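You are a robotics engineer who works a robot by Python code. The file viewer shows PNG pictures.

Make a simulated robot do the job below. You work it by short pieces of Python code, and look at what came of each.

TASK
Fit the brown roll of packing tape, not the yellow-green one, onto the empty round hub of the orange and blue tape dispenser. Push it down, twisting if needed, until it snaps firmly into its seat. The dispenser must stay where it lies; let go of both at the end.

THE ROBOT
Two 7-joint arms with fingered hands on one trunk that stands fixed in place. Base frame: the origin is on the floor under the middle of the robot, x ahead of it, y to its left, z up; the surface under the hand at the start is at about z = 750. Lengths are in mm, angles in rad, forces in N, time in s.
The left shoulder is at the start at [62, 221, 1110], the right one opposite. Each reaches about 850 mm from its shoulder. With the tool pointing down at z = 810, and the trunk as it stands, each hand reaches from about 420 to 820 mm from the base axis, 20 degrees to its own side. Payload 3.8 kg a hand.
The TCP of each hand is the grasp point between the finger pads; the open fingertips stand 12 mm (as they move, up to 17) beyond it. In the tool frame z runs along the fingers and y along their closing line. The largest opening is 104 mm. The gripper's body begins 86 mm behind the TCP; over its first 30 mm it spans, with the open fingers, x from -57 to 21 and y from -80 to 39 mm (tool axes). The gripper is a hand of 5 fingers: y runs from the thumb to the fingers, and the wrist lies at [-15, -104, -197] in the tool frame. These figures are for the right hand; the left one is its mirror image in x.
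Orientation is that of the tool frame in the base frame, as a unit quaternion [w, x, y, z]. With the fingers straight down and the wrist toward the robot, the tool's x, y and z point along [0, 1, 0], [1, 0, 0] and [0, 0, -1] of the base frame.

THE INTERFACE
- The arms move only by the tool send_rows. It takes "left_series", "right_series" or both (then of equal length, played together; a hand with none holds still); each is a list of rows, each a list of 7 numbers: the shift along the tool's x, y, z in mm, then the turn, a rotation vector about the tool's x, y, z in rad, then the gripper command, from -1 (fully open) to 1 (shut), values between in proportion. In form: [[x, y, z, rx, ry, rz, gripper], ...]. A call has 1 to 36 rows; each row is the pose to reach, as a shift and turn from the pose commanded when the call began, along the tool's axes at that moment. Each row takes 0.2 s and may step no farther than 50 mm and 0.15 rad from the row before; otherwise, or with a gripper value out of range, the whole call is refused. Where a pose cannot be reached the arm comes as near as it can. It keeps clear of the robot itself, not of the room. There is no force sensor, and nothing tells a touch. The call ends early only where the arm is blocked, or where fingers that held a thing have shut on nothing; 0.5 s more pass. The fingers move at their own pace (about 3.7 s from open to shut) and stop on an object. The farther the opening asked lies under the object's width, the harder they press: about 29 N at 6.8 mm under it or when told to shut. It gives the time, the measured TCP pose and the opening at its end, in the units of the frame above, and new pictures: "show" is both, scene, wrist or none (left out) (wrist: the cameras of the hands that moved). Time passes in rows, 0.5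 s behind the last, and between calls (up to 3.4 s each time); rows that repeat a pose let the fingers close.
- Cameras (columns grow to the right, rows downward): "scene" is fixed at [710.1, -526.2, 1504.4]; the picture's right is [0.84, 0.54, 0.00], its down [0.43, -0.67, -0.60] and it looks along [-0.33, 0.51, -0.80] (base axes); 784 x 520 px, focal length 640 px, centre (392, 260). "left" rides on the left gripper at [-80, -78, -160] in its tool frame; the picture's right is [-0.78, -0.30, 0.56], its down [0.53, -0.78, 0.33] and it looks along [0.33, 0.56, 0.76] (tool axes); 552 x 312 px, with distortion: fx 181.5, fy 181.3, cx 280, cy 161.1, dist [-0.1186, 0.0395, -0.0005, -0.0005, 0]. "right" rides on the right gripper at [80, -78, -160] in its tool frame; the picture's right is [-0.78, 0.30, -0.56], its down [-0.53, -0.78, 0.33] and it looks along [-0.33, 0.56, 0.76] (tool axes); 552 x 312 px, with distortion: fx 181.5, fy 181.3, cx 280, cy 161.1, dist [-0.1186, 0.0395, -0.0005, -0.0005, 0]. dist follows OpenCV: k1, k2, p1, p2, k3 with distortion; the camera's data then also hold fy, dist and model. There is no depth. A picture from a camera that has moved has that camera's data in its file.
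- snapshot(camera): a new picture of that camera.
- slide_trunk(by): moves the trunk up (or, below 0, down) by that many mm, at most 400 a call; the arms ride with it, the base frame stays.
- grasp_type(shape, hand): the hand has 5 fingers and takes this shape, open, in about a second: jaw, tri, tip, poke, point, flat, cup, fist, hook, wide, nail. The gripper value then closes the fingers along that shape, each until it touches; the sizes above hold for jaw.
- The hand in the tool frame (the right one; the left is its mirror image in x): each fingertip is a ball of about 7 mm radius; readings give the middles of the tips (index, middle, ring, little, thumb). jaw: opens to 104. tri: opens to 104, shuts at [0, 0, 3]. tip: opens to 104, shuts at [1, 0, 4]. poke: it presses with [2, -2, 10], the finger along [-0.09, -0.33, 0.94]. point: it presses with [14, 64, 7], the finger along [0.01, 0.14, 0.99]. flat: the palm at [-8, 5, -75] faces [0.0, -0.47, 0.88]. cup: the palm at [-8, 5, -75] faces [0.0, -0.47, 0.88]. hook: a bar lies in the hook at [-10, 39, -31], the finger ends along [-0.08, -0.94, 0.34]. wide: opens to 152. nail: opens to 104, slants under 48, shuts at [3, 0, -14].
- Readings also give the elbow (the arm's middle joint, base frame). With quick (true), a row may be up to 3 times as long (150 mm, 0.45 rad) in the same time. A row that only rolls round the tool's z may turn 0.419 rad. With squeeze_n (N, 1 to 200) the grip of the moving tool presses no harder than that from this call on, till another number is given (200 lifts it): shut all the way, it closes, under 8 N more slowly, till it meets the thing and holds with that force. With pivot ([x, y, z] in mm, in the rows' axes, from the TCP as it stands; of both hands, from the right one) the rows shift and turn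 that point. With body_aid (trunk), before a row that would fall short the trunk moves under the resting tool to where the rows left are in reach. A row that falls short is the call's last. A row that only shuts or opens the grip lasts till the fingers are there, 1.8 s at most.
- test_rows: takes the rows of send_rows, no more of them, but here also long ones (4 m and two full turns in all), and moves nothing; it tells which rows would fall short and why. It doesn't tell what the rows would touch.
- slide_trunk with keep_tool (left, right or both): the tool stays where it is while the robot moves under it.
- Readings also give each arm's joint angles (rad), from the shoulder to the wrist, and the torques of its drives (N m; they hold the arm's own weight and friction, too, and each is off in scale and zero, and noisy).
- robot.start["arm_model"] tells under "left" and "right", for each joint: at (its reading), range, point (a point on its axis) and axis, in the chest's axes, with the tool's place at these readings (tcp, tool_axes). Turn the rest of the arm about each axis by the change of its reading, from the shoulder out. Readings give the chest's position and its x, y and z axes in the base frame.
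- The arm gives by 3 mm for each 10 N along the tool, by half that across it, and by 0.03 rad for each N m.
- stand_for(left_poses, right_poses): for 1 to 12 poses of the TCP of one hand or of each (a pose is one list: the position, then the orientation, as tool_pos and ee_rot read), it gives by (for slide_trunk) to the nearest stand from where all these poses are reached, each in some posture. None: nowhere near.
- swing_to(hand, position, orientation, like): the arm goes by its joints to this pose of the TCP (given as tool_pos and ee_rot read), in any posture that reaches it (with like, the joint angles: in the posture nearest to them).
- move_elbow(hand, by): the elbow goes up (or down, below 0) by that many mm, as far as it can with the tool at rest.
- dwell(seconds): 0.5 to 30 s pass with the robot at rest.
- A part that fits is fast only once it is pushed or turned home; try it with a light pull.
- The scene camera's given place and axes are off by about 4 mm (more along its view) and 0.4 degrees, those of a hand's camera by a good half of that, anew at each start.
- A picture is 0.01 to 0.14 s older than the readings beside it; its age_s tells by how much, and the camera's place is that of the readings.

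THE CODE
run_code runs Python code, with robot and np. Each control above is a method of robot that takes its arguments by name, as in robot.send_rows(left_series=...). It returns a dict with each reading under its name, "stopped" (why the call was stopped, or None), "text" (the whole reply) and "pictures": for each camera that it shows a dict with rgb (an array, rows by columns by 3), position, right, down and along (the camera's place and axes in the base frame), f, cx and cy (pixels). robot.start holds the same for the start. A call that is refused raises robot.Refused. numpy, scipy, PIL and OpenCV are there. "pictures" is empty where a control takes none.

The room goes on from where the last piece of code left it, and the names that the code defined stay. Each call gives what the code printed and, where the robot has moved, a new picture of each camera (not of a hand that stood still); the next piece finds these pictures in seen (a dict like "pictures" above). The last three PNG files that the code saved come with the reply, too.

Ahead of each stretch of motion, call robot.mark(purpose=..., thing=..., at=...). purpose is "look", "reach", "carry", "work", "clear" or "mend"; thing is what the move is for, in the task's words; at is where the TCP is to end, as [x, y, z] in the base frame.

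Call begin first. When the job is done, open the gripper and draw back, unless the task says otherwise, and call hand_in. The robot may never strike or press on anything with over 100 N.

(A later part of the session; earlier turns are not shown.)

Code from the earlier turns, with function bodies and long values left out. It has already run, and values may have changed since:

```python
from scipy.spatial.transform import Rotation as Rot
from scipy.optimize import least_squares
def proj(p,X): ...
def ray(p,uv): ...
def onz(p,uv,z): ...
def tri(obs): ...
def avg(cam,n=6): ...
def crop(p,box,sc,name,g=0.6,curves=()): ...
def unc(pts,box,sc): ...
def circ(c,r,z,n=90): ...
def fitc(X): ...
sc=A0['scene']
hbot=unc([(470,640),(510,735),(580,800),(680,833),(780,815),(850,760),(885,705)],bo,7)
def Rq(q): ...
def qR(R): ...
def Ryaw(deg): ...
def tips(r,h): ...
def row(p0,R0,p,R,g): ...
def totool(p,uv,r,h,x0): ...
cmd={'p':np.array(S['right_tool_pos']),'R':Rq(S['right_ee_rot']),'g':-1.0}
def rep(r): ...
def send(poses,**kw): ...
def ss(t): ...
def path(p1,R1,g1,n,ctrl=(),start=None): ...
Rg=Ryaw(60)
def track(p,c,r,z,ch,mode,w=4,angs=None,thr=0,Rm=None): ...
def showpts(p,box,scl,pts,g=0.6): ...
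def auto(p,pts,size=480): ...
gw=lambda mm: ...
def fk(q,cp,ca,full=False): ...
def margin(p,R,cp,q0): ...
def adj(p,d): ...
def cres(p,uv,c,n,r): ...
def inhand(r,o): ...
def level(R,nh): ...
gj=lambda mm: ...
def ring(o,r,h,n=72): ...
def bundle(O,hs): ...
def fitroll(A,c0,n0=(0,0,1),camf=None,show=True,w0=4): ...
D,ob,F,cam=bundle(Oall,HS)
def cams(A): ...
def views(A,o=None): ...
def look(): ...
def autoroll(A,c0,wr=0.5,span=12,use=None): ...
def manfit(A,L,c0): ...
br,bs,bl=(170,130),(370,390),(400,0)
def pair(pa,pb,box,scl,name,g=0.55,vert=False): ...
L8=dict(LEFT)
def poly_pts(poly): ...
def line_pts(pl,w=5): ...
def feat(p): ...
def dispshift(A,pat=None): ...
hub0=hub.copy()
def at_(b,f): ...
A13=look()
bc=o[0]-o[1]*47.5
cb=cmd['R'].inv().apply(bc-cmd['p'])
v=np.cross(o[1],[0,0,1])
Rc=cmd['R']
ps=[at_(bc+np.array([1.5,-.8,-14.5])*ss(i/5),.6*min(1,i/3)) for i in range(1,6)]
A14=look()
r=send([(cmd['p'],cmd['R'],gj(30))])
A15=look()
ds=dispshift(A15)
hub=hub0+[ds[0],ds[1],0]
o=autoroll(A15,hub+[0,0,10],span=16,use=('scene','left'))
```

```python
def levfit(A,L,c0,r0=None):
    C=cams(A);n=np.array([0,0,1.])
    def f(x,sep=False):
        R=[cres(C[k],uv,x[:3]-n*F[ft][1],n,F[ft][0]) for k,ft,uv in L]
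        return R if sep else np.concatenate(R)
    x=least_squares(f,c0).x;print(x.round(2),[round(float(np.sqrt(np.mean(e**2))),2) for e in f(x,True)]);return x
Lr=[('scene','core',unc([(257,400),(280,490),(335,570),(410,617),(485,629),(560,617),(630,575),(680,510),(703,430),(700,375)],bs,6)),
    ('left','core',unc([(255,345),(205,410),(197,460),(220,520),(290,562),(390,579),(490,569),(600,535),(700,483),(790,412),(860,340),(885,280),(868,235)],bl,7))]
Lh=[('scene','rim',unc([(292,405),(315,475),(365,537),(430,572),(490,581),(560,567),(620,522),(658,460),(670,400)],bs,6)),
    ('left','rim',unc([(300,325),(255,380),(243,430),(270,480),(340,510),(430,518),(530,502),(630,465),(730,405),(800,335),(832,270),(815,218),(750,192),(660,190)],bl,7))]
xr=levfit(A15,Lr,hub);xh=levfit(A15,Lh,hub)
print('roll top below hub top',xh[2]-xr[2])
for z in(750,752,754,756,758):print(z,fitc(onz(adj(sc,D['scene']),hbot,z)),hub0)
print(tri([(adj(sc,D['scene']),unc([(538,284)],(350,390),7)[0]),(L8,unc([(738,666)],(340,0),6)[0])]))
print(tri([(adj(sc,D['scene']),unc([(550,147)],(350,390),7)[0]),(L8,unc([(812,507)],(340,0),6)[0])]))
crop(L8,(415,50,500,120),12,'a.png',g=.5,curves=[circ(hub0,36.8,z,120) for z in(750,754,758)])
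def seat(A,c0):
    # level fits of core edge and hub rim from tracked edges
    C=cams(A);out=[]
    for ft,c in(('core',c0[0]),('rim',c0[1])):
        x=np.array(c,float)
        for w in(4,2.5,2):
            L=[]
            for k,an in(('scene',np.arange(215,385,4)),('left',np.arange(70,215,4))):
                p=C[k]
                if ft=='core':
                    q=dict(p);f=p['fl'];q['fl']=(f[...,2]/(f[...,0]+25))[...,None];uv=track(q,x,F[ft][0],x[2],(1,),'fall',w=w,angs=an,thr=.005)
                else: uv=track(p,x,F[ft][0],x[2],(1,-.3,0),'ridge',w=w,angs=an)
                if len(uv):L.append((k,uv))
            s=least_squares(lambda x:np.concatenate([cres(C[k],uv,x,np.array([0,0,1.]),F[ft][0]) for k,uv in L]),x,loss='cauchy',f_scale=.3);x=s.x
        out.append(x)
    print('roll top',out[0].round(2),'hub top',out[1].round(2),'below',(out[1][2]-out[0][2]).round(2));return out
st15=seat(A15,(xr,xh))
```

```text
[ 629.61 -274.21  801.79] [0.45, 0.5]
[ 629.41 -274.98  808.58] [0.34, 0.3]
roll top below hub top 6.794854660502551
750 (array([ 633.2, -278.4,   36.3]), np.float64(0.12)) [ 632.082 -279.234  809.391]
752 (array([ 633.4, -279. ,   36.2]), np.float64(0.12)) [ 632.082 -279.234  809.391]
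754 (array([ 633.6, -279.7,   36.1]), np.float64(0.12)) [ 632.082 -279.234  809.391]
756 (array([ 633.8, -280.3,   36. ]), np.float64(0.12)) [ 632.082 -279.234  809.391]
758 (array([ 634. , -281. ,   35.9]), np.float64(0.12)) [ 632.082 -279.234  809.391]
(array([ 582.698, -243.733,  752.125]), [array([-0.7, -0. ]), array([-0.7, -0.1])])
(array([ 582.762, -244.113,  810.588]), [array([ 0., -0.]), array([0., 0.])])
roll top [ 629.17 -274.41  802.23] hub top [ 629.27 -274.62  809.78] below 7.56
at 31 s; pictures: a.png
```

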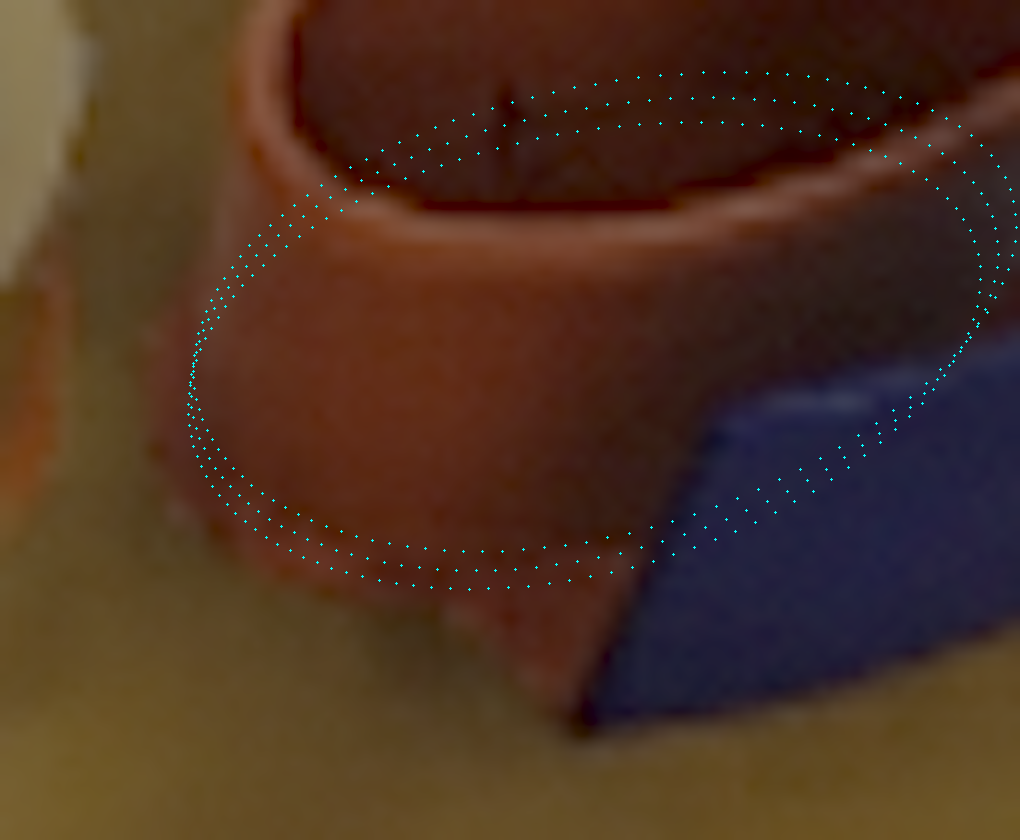

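```python
hub=np.array([629.3,-274.7,809.4])
pp=hub+Rg.apply([0,-.7,0]);pp[2]=824.5
robot.mark(purpose='work',thing='press the brown roll into its seat',at=[float(pp[0]),float(pp[1]),812.])
r=send(path(pp,Rg,gj(75),8,ctrl=[(cmd['p']+pp)/2+[0,0,10]],start=(cmd['p'],cmd['R'],gj(75))))
A16=look();st16=seat(A16,st15);r16=r
C=cams(A16);T=tips(r,'right')[[0,1,4]]
cv=[circ(st16[0],41.6,st16[0][2],48),circ(st16[0],49,st16[0][2],48),T]
crop(C['right'],(190,140,340,290),7,'a.png',curves=cv)
crop(C['scene'],(370,390,550,520),6,'b.png',curves=cv)
crop(C['left'],(400,0,552,130),7,'c.png',curves=cv)
p=C['right'];c=st16[0]
for it in range(3):
    uv=track(p,c,41.6,802.2,(-.5,0,1),'fall',w=4,thr=0.1,angs=np.arange(80,300,5))
    X=onz(p,uv,802.2);q=least_squares(lambda q:np.hypot(X[:,0]-q[0],X[:,1]-q[1])-q[2],[c[0],c[1],41],loss='cauchy',f_scale=.4);c=q.x
print(c,len(uv),inhand(r,(np.r_[c[:2],802.2],[0,0,1.])),inhand(r,(st16[0],[0,0,1.])))
```

```text
t 32.4 stop None pos [629.3, -275.6, 823.6] cmd [ 628.9 -275.3  824.5] rot err(base) [-0.005  0.004  0.006] gap 76.4
 tips [[10.0, 43.6, 3.3], [-8.6, 43.8, 4.0], [-25.3, -7.1, -54.3], [-37.5, -8.3, -61.7], [0.2, -45.6, 3.4]]
 q [-0.822, 2.091, 1.189, 1.452, 2.21, -1.066, -0.813] tau [13.8, 4.44, 8.4, -2.5, 0.58, 0.51, 0.0] chest [75.3, -0.1, 988.7]
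roll top [ 629.2  -274.35  802.11] hub top [ 629.56 -274.42  809.67] below 7.56
[ 628.397 -273.544   41.884] 42 (array([ 1.794,  1.475, 21.392]), array([ 0.   , -0.006, -1.   ])) (array([ 0.7  ,  1.169, 21.486]), array([ 0.   , -0.006, -1.   ]))
at 32 s; pictures: scene, right, a.png, b.png, c.png
```

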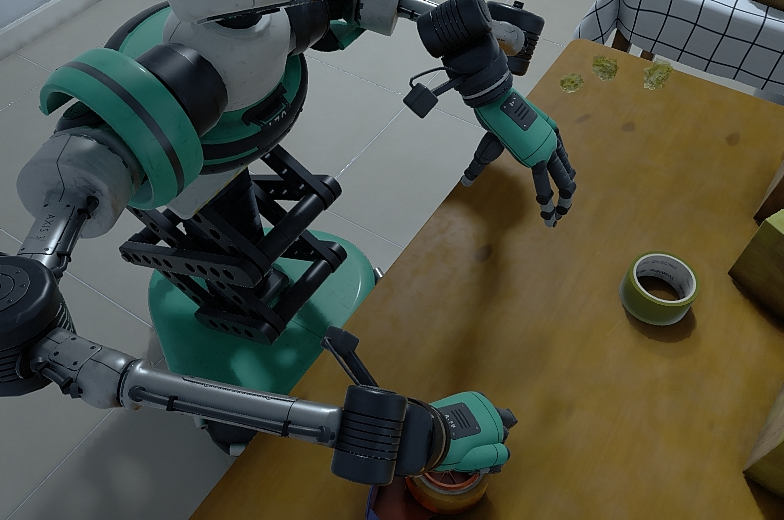

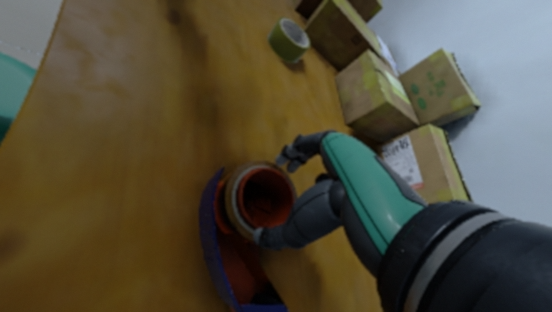

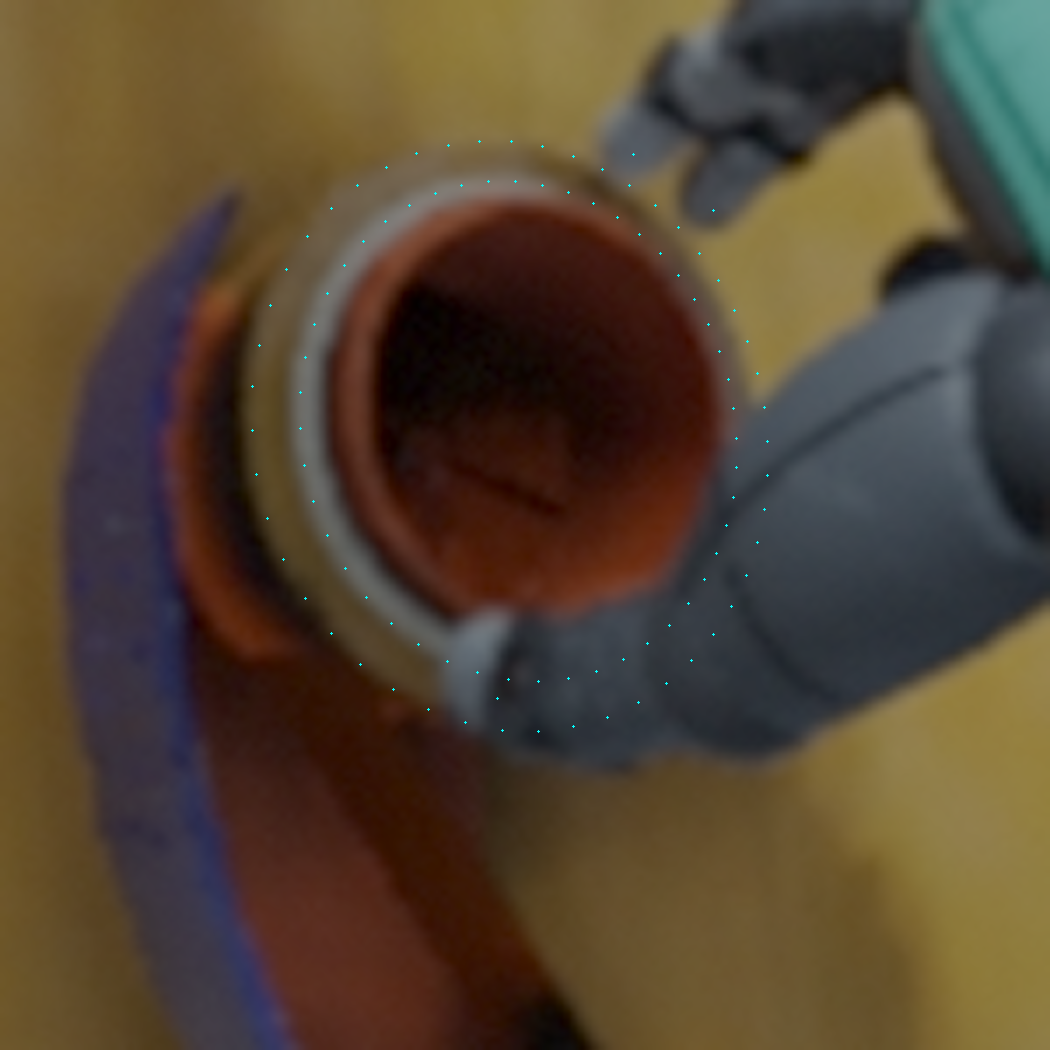

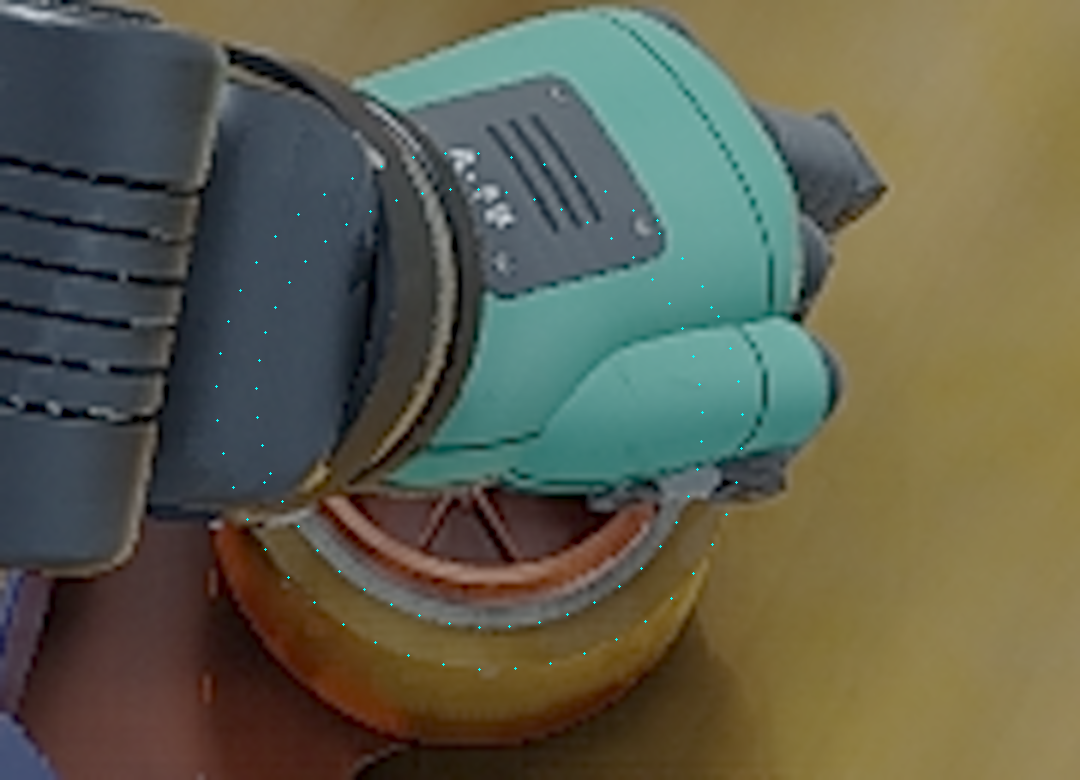

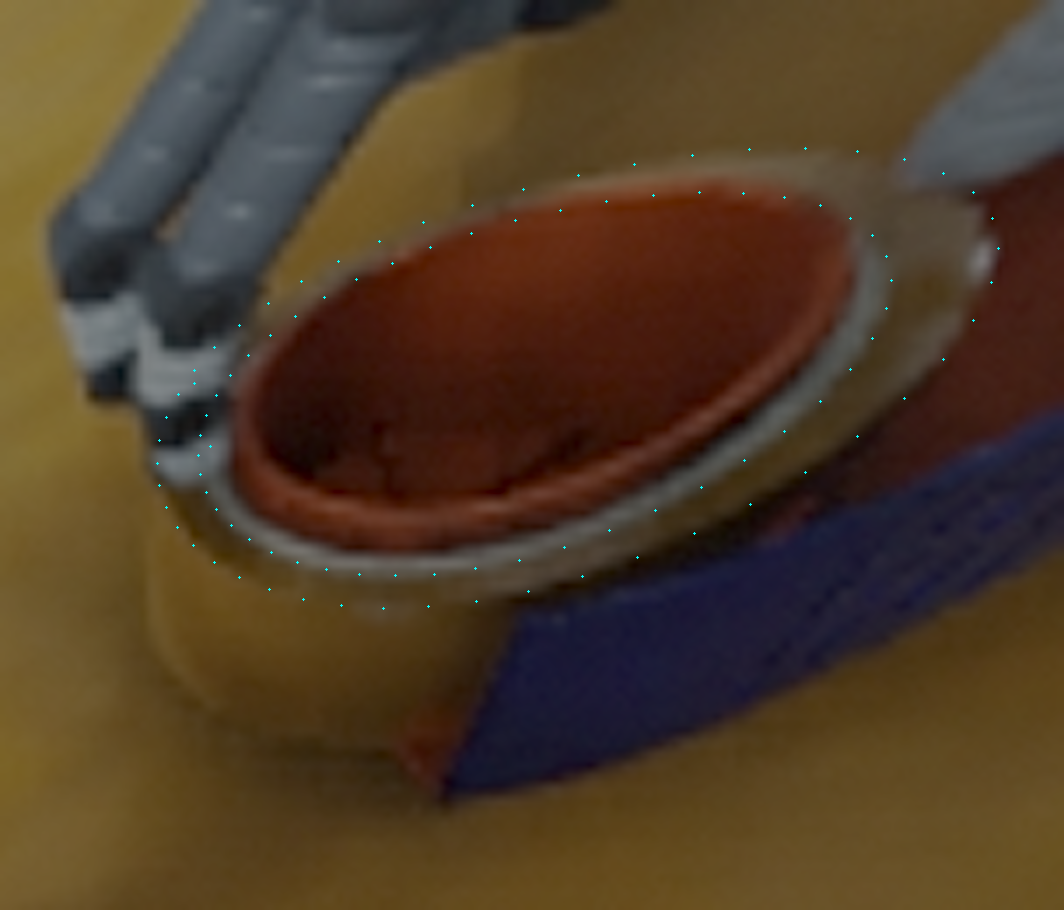

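```python
def wrench(r,r0):
    q=np.array(r['right_joint angles']);p,R,A,Pp=fk(q,np.array(r['chest position']),r['chest axes'],True)
    J=np.cross(A,p-Pp);dt=np.array(r['right_joint torques'])-r0['right_joint torques'];w=1/np.array([.8,.6,.4,.35,.12,.12,.08])
    f=np.linalg.lstsq(J*w[:,None],dt*w,rcond=None)[0];print(' force by hand (N)',(f*1000).round(1))
p1=pp+Rg.apply([.9,2.6,0])
r=send([(p1+[0,0,dz],Rg,gj(75)) for dz in(-1.5,-5,-8.5,-11.5,-14,-16.5)])
wrench(r,r16)
A17=look();st17=seat(A17,st15)
def v2(A):
    C=cams(A)
    crop(C['right'],(190,140,340,290),7,'a.png');crop(C['scene'],(370,390,550,520),5,'b.png');crop(C['left'],(400,0,552,130),7,'c.png')
v2(A17)
```

```text
t 34.1 stop None pos [629.6, -271.2, 812.9] cmd [ 629.5 -272.6  808. ] rot err(base) [ 0.002 -0.007  0.006] gap 75.6
 tips [[10.0, 43.6, 3.3], [-8.6, 43.1, 3.1], [-25.3, -7.1, -54.3], [-37.5, -8.3, -61.7], [-0.1, -47.0, 2.6]]
 q [-0.843, 2.091, 1.182, 1.461, 2.211, -1.033, -0.824] tau [9.6, 3.99, 4.06, -0.98, -0.23, 0.19, -0.03] chest [73.4, 0.2, 989.0]
 force by hand (N) [  1.2   1.1 -10.7]
roll top [ 629.48 -274.17  803.05] hub top [ 630.35 -274.14  809.85] below 6.8
at 34 s; pictures: scene, right, a.png, b.png, c.png
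```

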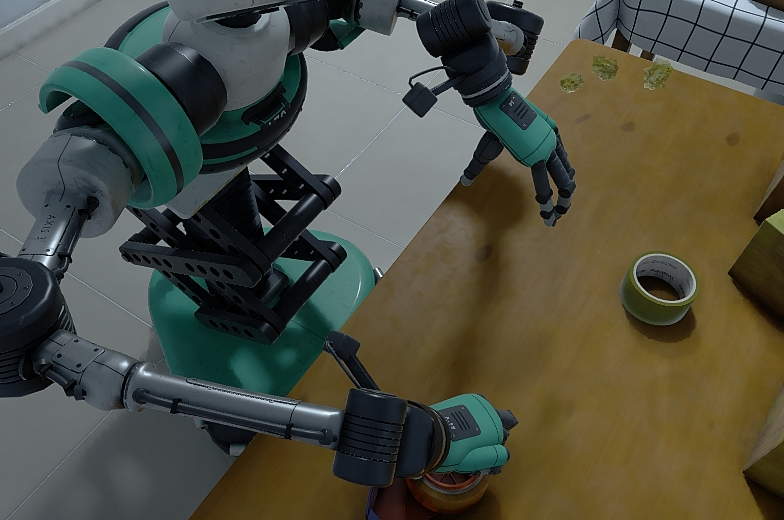

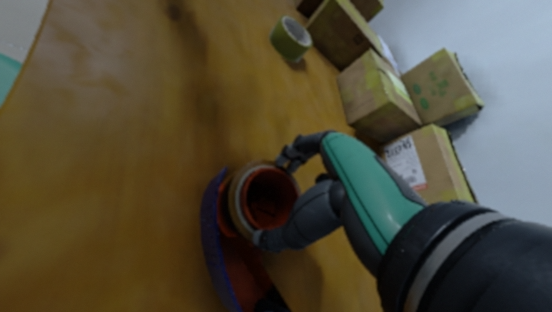

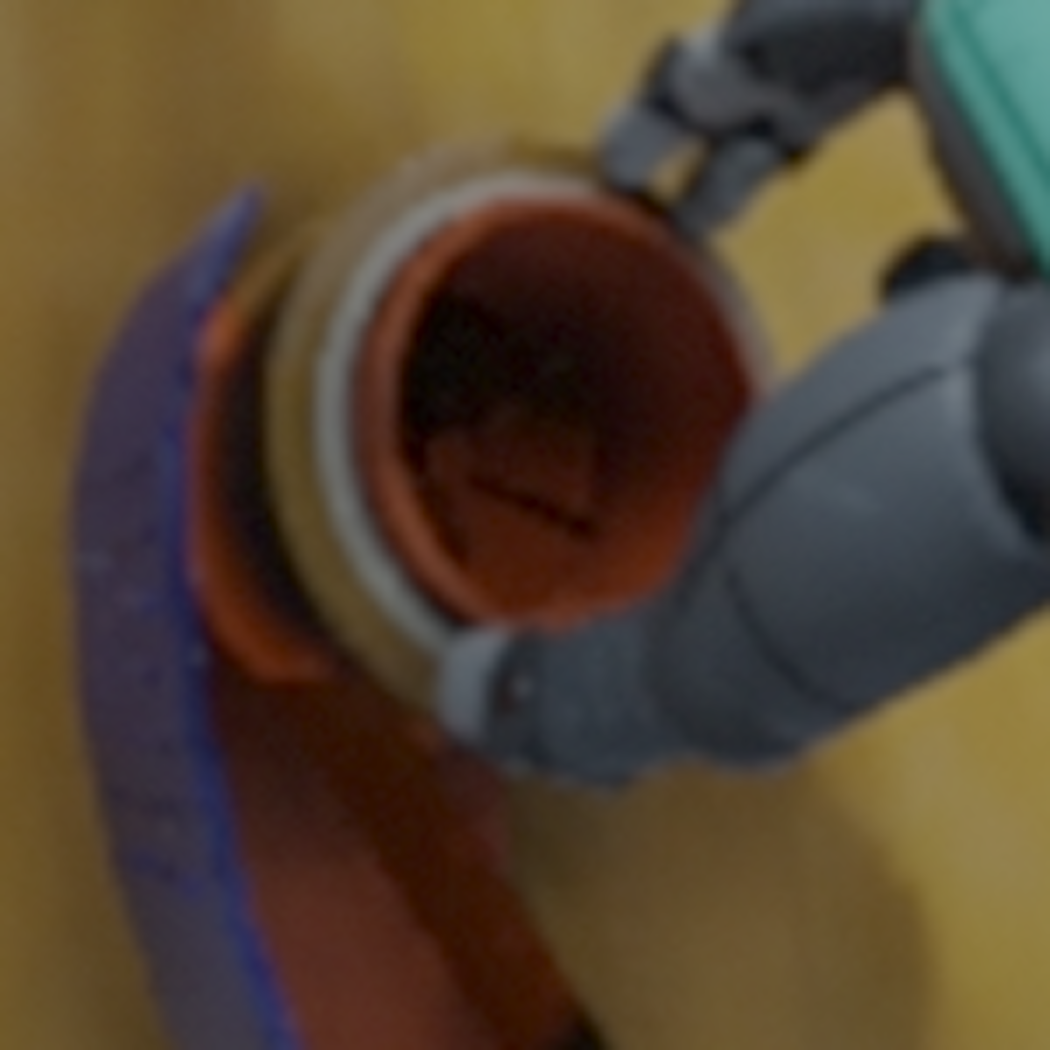

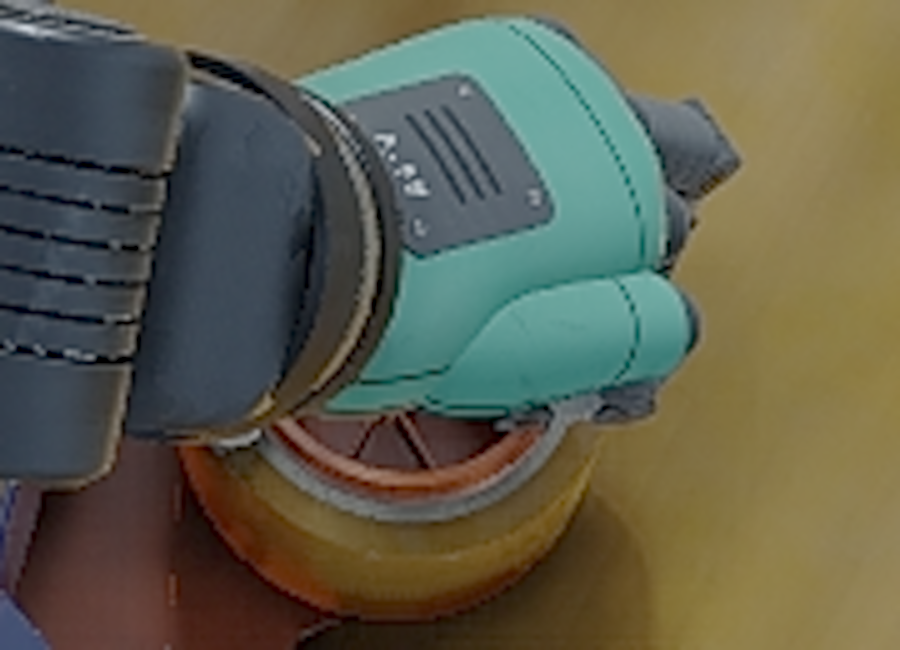

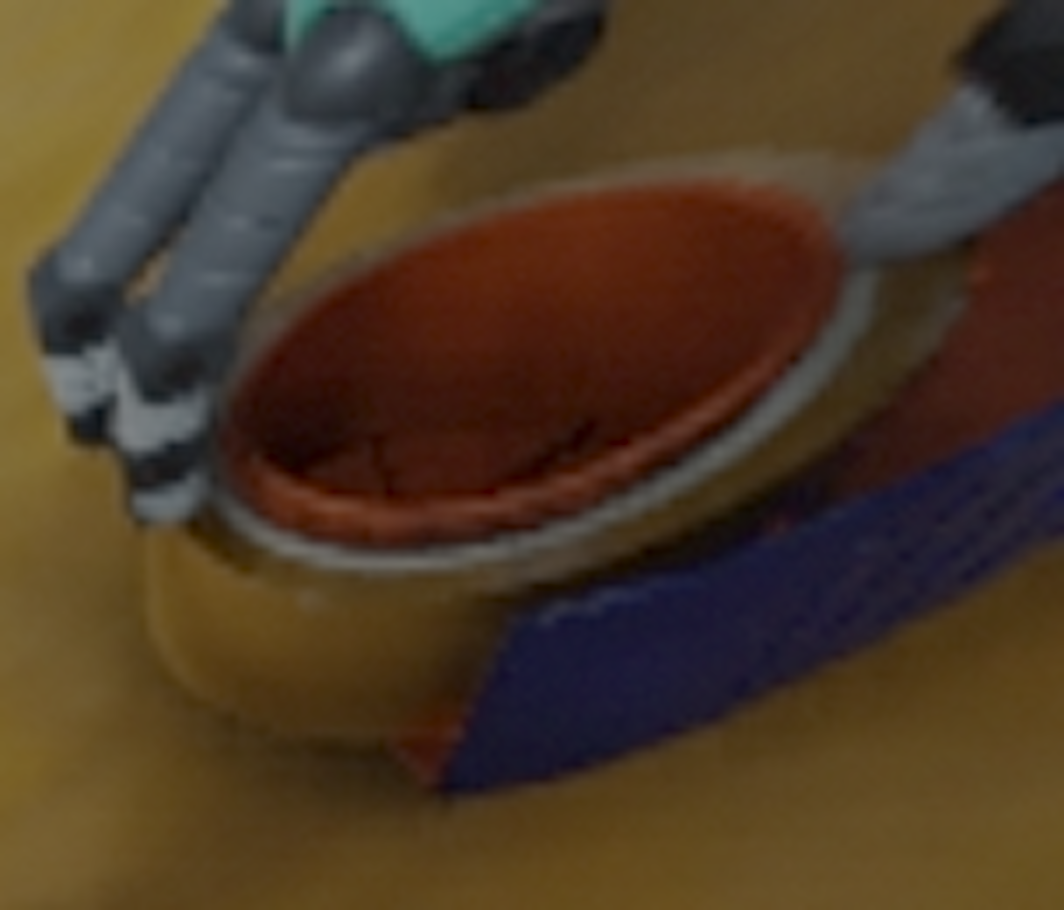

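```python
r=send([(p1+[0,0,dz],Rg,gj(75)) for dz in(-19,-22,-25,-27)])
wrench(r,r16)
A18=look();st18=seat(A18,st15);v2(A18)
```

```text
t 35.4 stop None pos [630.0, -270.7, 812.7] cmd [ 629.5 -272.6  797.5] rot err(base) [ 0.001 -0.013  0.004] gap 74.7
 tips [[10.0, 43.6, 3.3], [-7.4, 43.4, 3.3], [-25.3, -7.1, -54.3], [-37.5, -8.3, -61.7], [0.2, -48.0, 2.7]]
 q [-0.846, 2.093, 1.18, 1.457, 2.211, -1.023, -0.829] tau [1.26, 5.29, -3.0, -0.24, -1.22, -0.33, -0.1] chest [73.5, 0.7, 988.7]
 force by hand (N) [  3.7   3.2 -27.8]
roll top [ 630.68 -273.53  803.38] hub top [ 631.47 -274.02  809.64] below 6.27
at 35 s; pictures: scene, a.png, b.png, c.png
```

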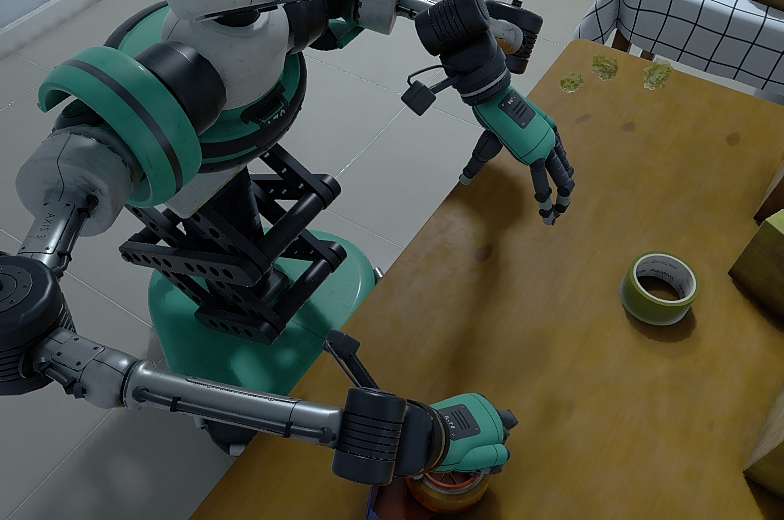

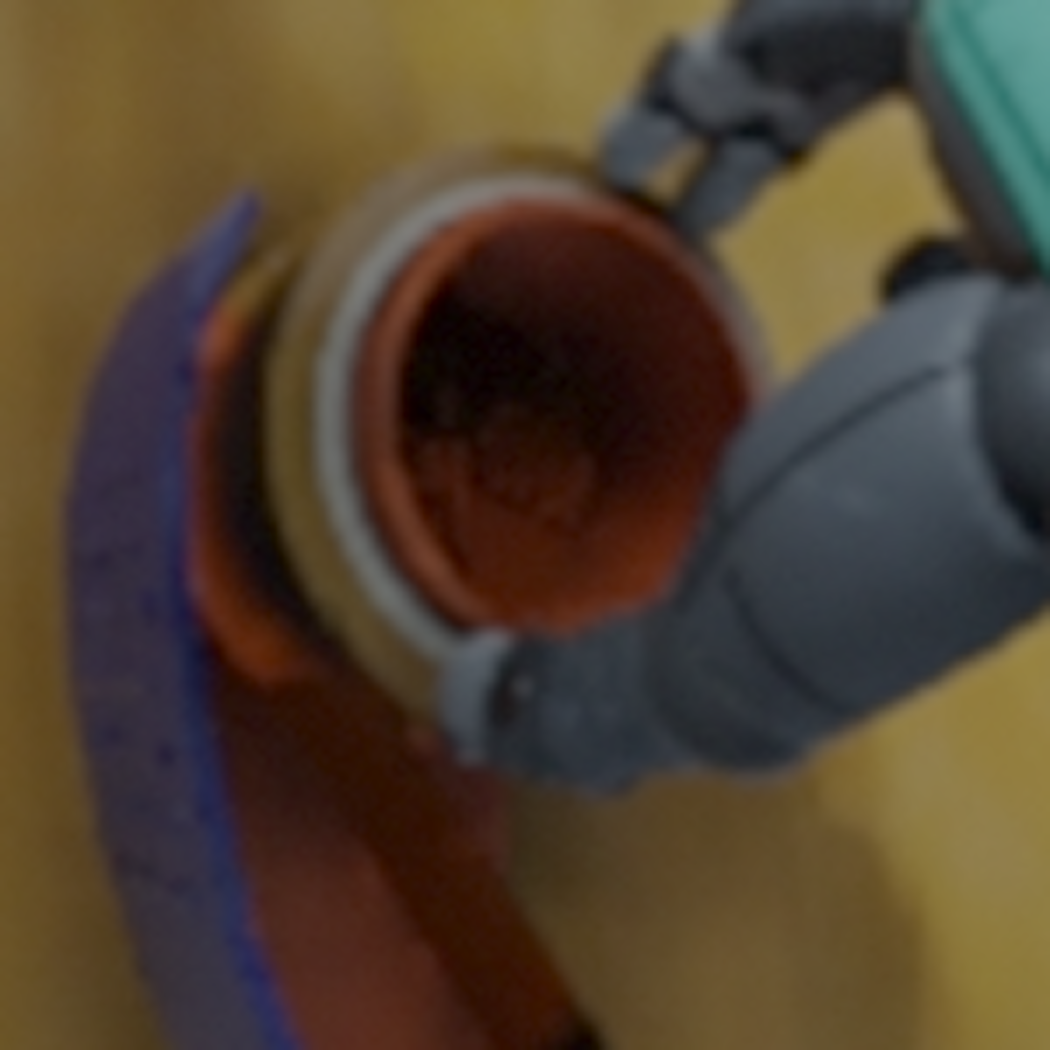

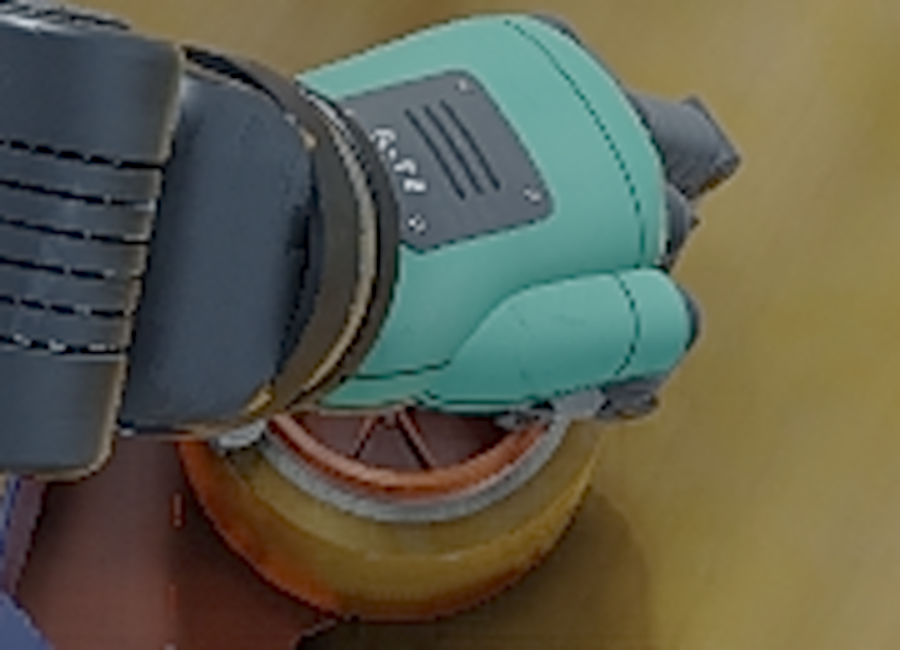

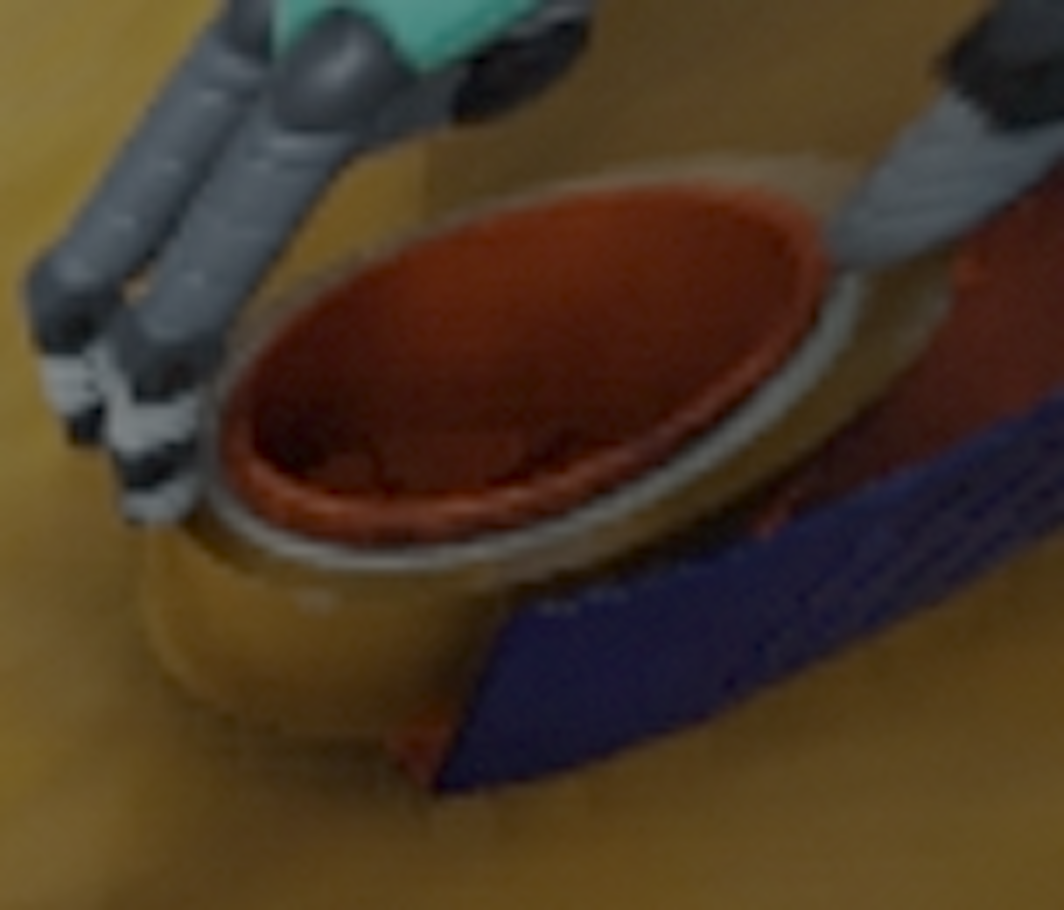

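```python
r=send([(p1+[0,0,dz],Rg,gj(75)) for dz in(-29.5,-32,-34)])
wrench(r,r16)
A19=look();v2(A19)
pair(A17['right'],A19['right'],(215,150,310,260),8,'b.png')
```

```text
t 36.5 stop None pos [628.9, -271.4, 813.4] cmd [ 629.5 -272.6  790.5] rot err(base) [-0.    -0.017  0.002] gap 75.6
 tips [[10.0, 43.6, 3.3], [-9.9, 42.5, 3.6], [-25.3, -7.1, -54.3], [-37.5, -8.3, -61.7], [-0.7, -46.6, 2.6]]
 q [-0.846, 2.093, 1.178, 1.461, 2.208, -1.016, -0.826] tau [-4.01, 5.54, -7.18, 1.49, -1.54, -0.53, -0.2] chest [70.4, 0.9, 988.9]
 force by hand (N) [  5.5   6.3 -39. ]
at 36 s; pictures: scene, a.png, c.png, b.png
```

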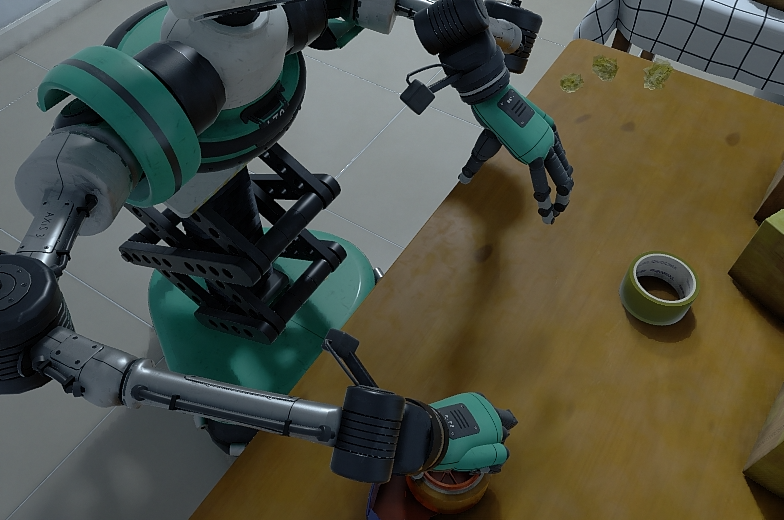

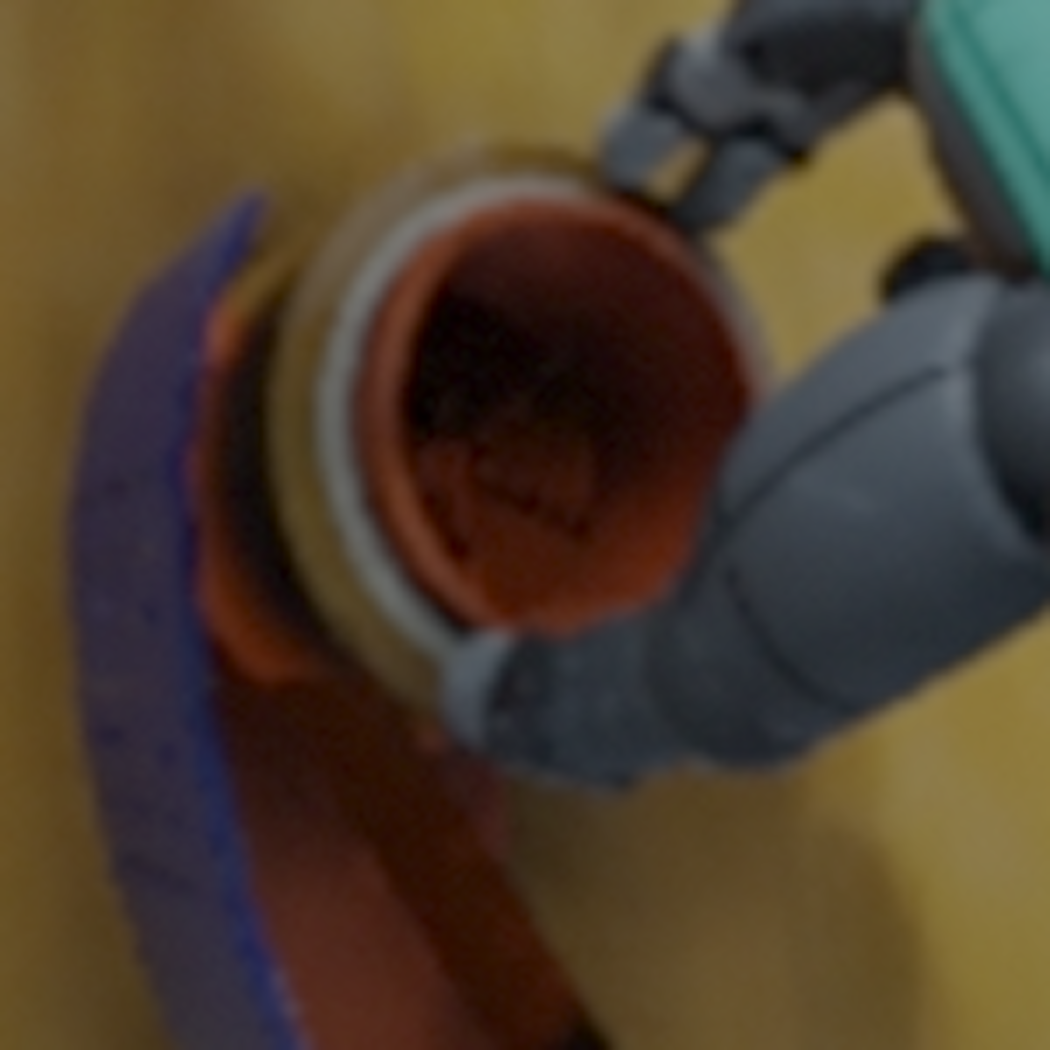

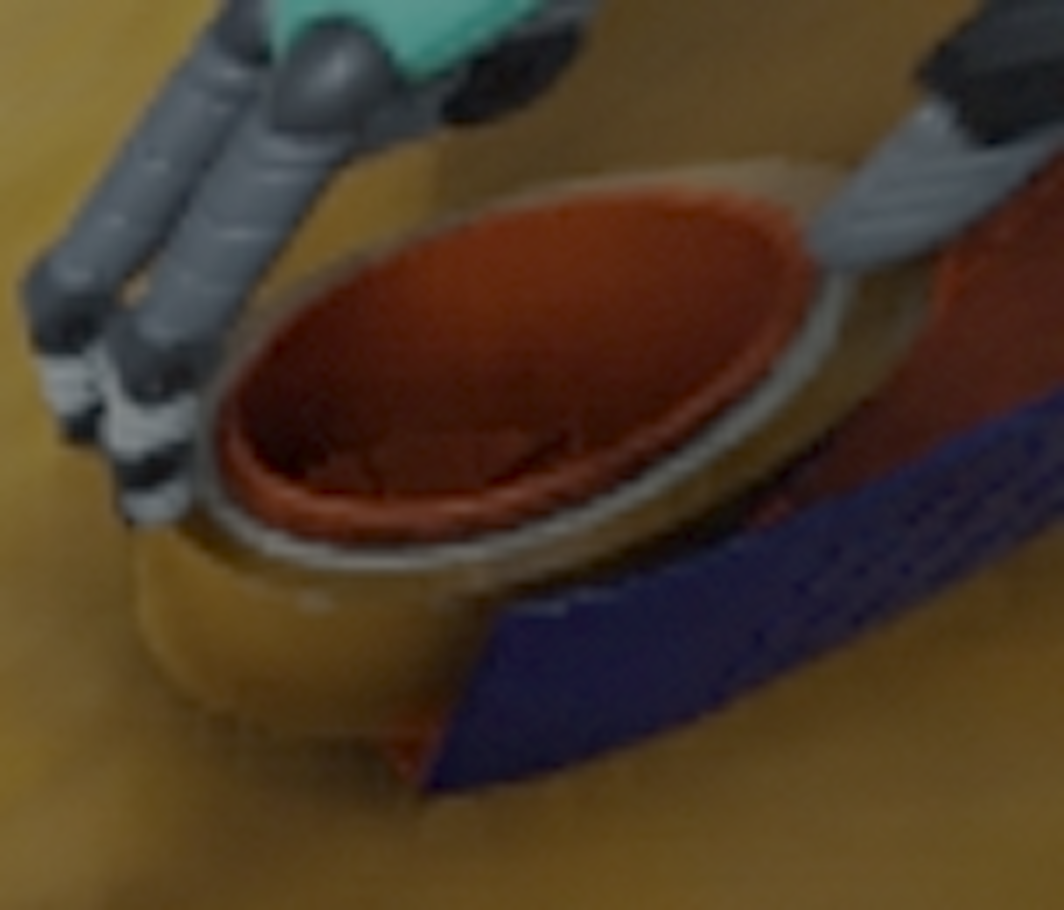

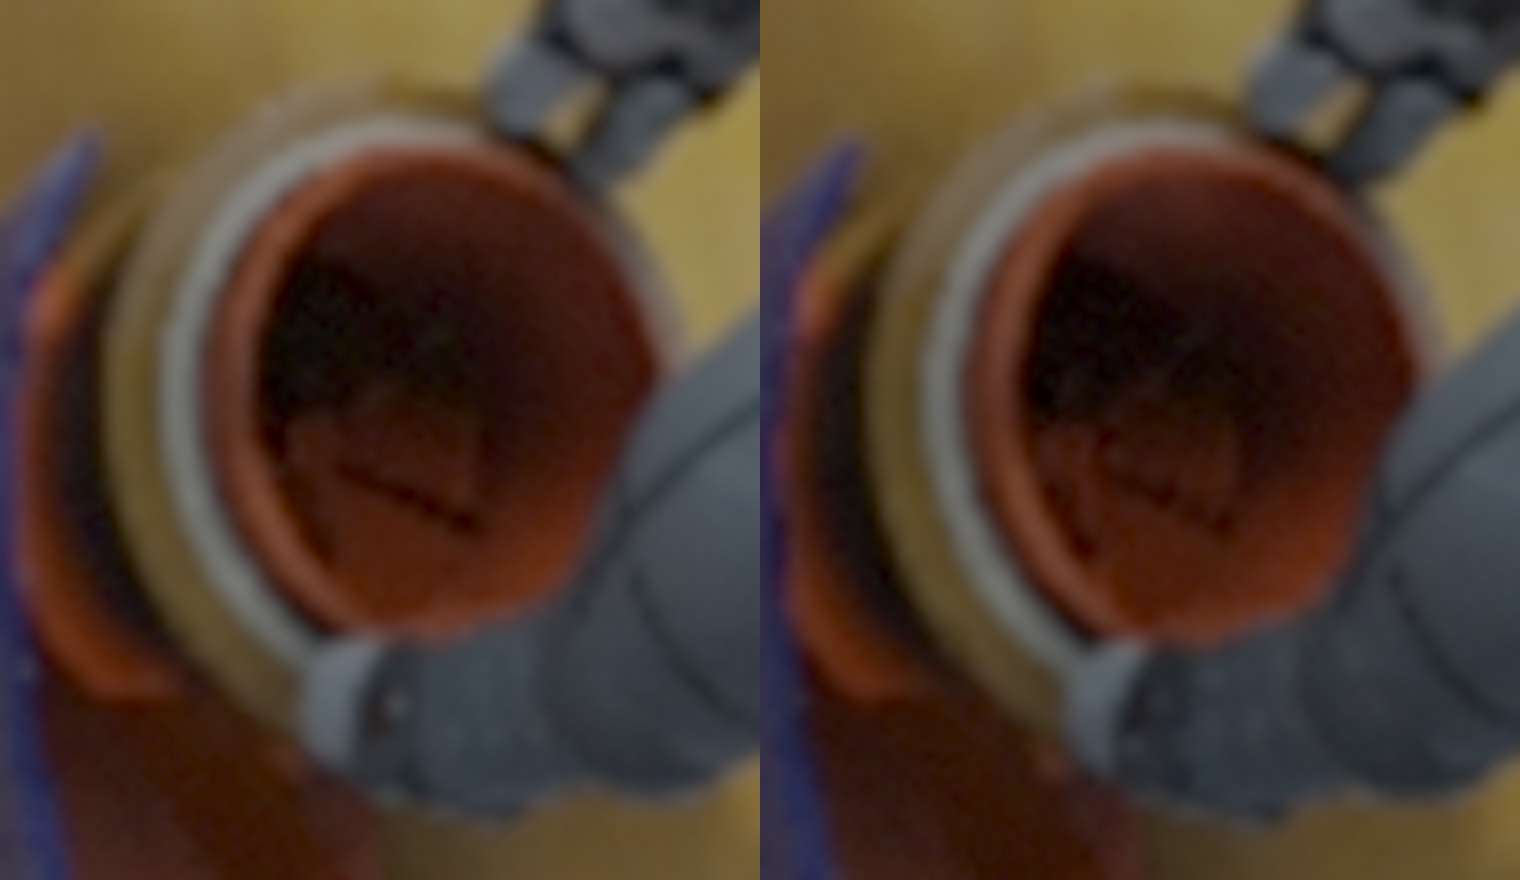

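```python
p2=pp+Rg.apply([.9,0,0]);Z=lambda p,z:np.array([p[0],p[1],z])
robot.mark(purpose='work',thing='light pull on the brown roll to check its seat',at=Z(p2,796.).tolist())
ps=[(Z(p1,z),Rg,gj(75)) for z in(797,807,815)]
ps+=[(Z(p1+(p2-p1)*f,z),Rg,-1) for f,z in((0,818),(.2,819.5),(.4,820),(.6,820),(.8,819.5),(1,818),(1,815),(1,809),(1,802),(1,797.5),(1,796))]
r=send(ps,squeeze_n=10);r20=r
A20=look();st20=seat(A20,st15);v2(A20)
```

```text
t 39.9 stop None pos [628.1, -274.1, 795.3] cmd [ 628.2 -274.9  796. ] rot err(base) [-0.003  0.005  0.004] gap 98.9
 tips [[8.4, 60.3, 2.5], [-9.6, 58.9, 3.7], [-25.3, -7.1, -54.3], [-37.5, -8.3, -61.7], [-0.3, -60.6, 2.2]]
 q [-0.859, 2.086, 1.159, 1.466, 2.213, -1.007, -0.84] tau [14.31, 3.7, 7.87, -1.55, 0.43, 0.74, 0.06] chest [74.2, -0.5, 988.7]
roll top [ 631.46 -275.19  804.32] hub top [ 632.03 -275.24  809.51] below 5.19
at 40 s; pictures: scene, right, left, a.png, b.png, c.png
```

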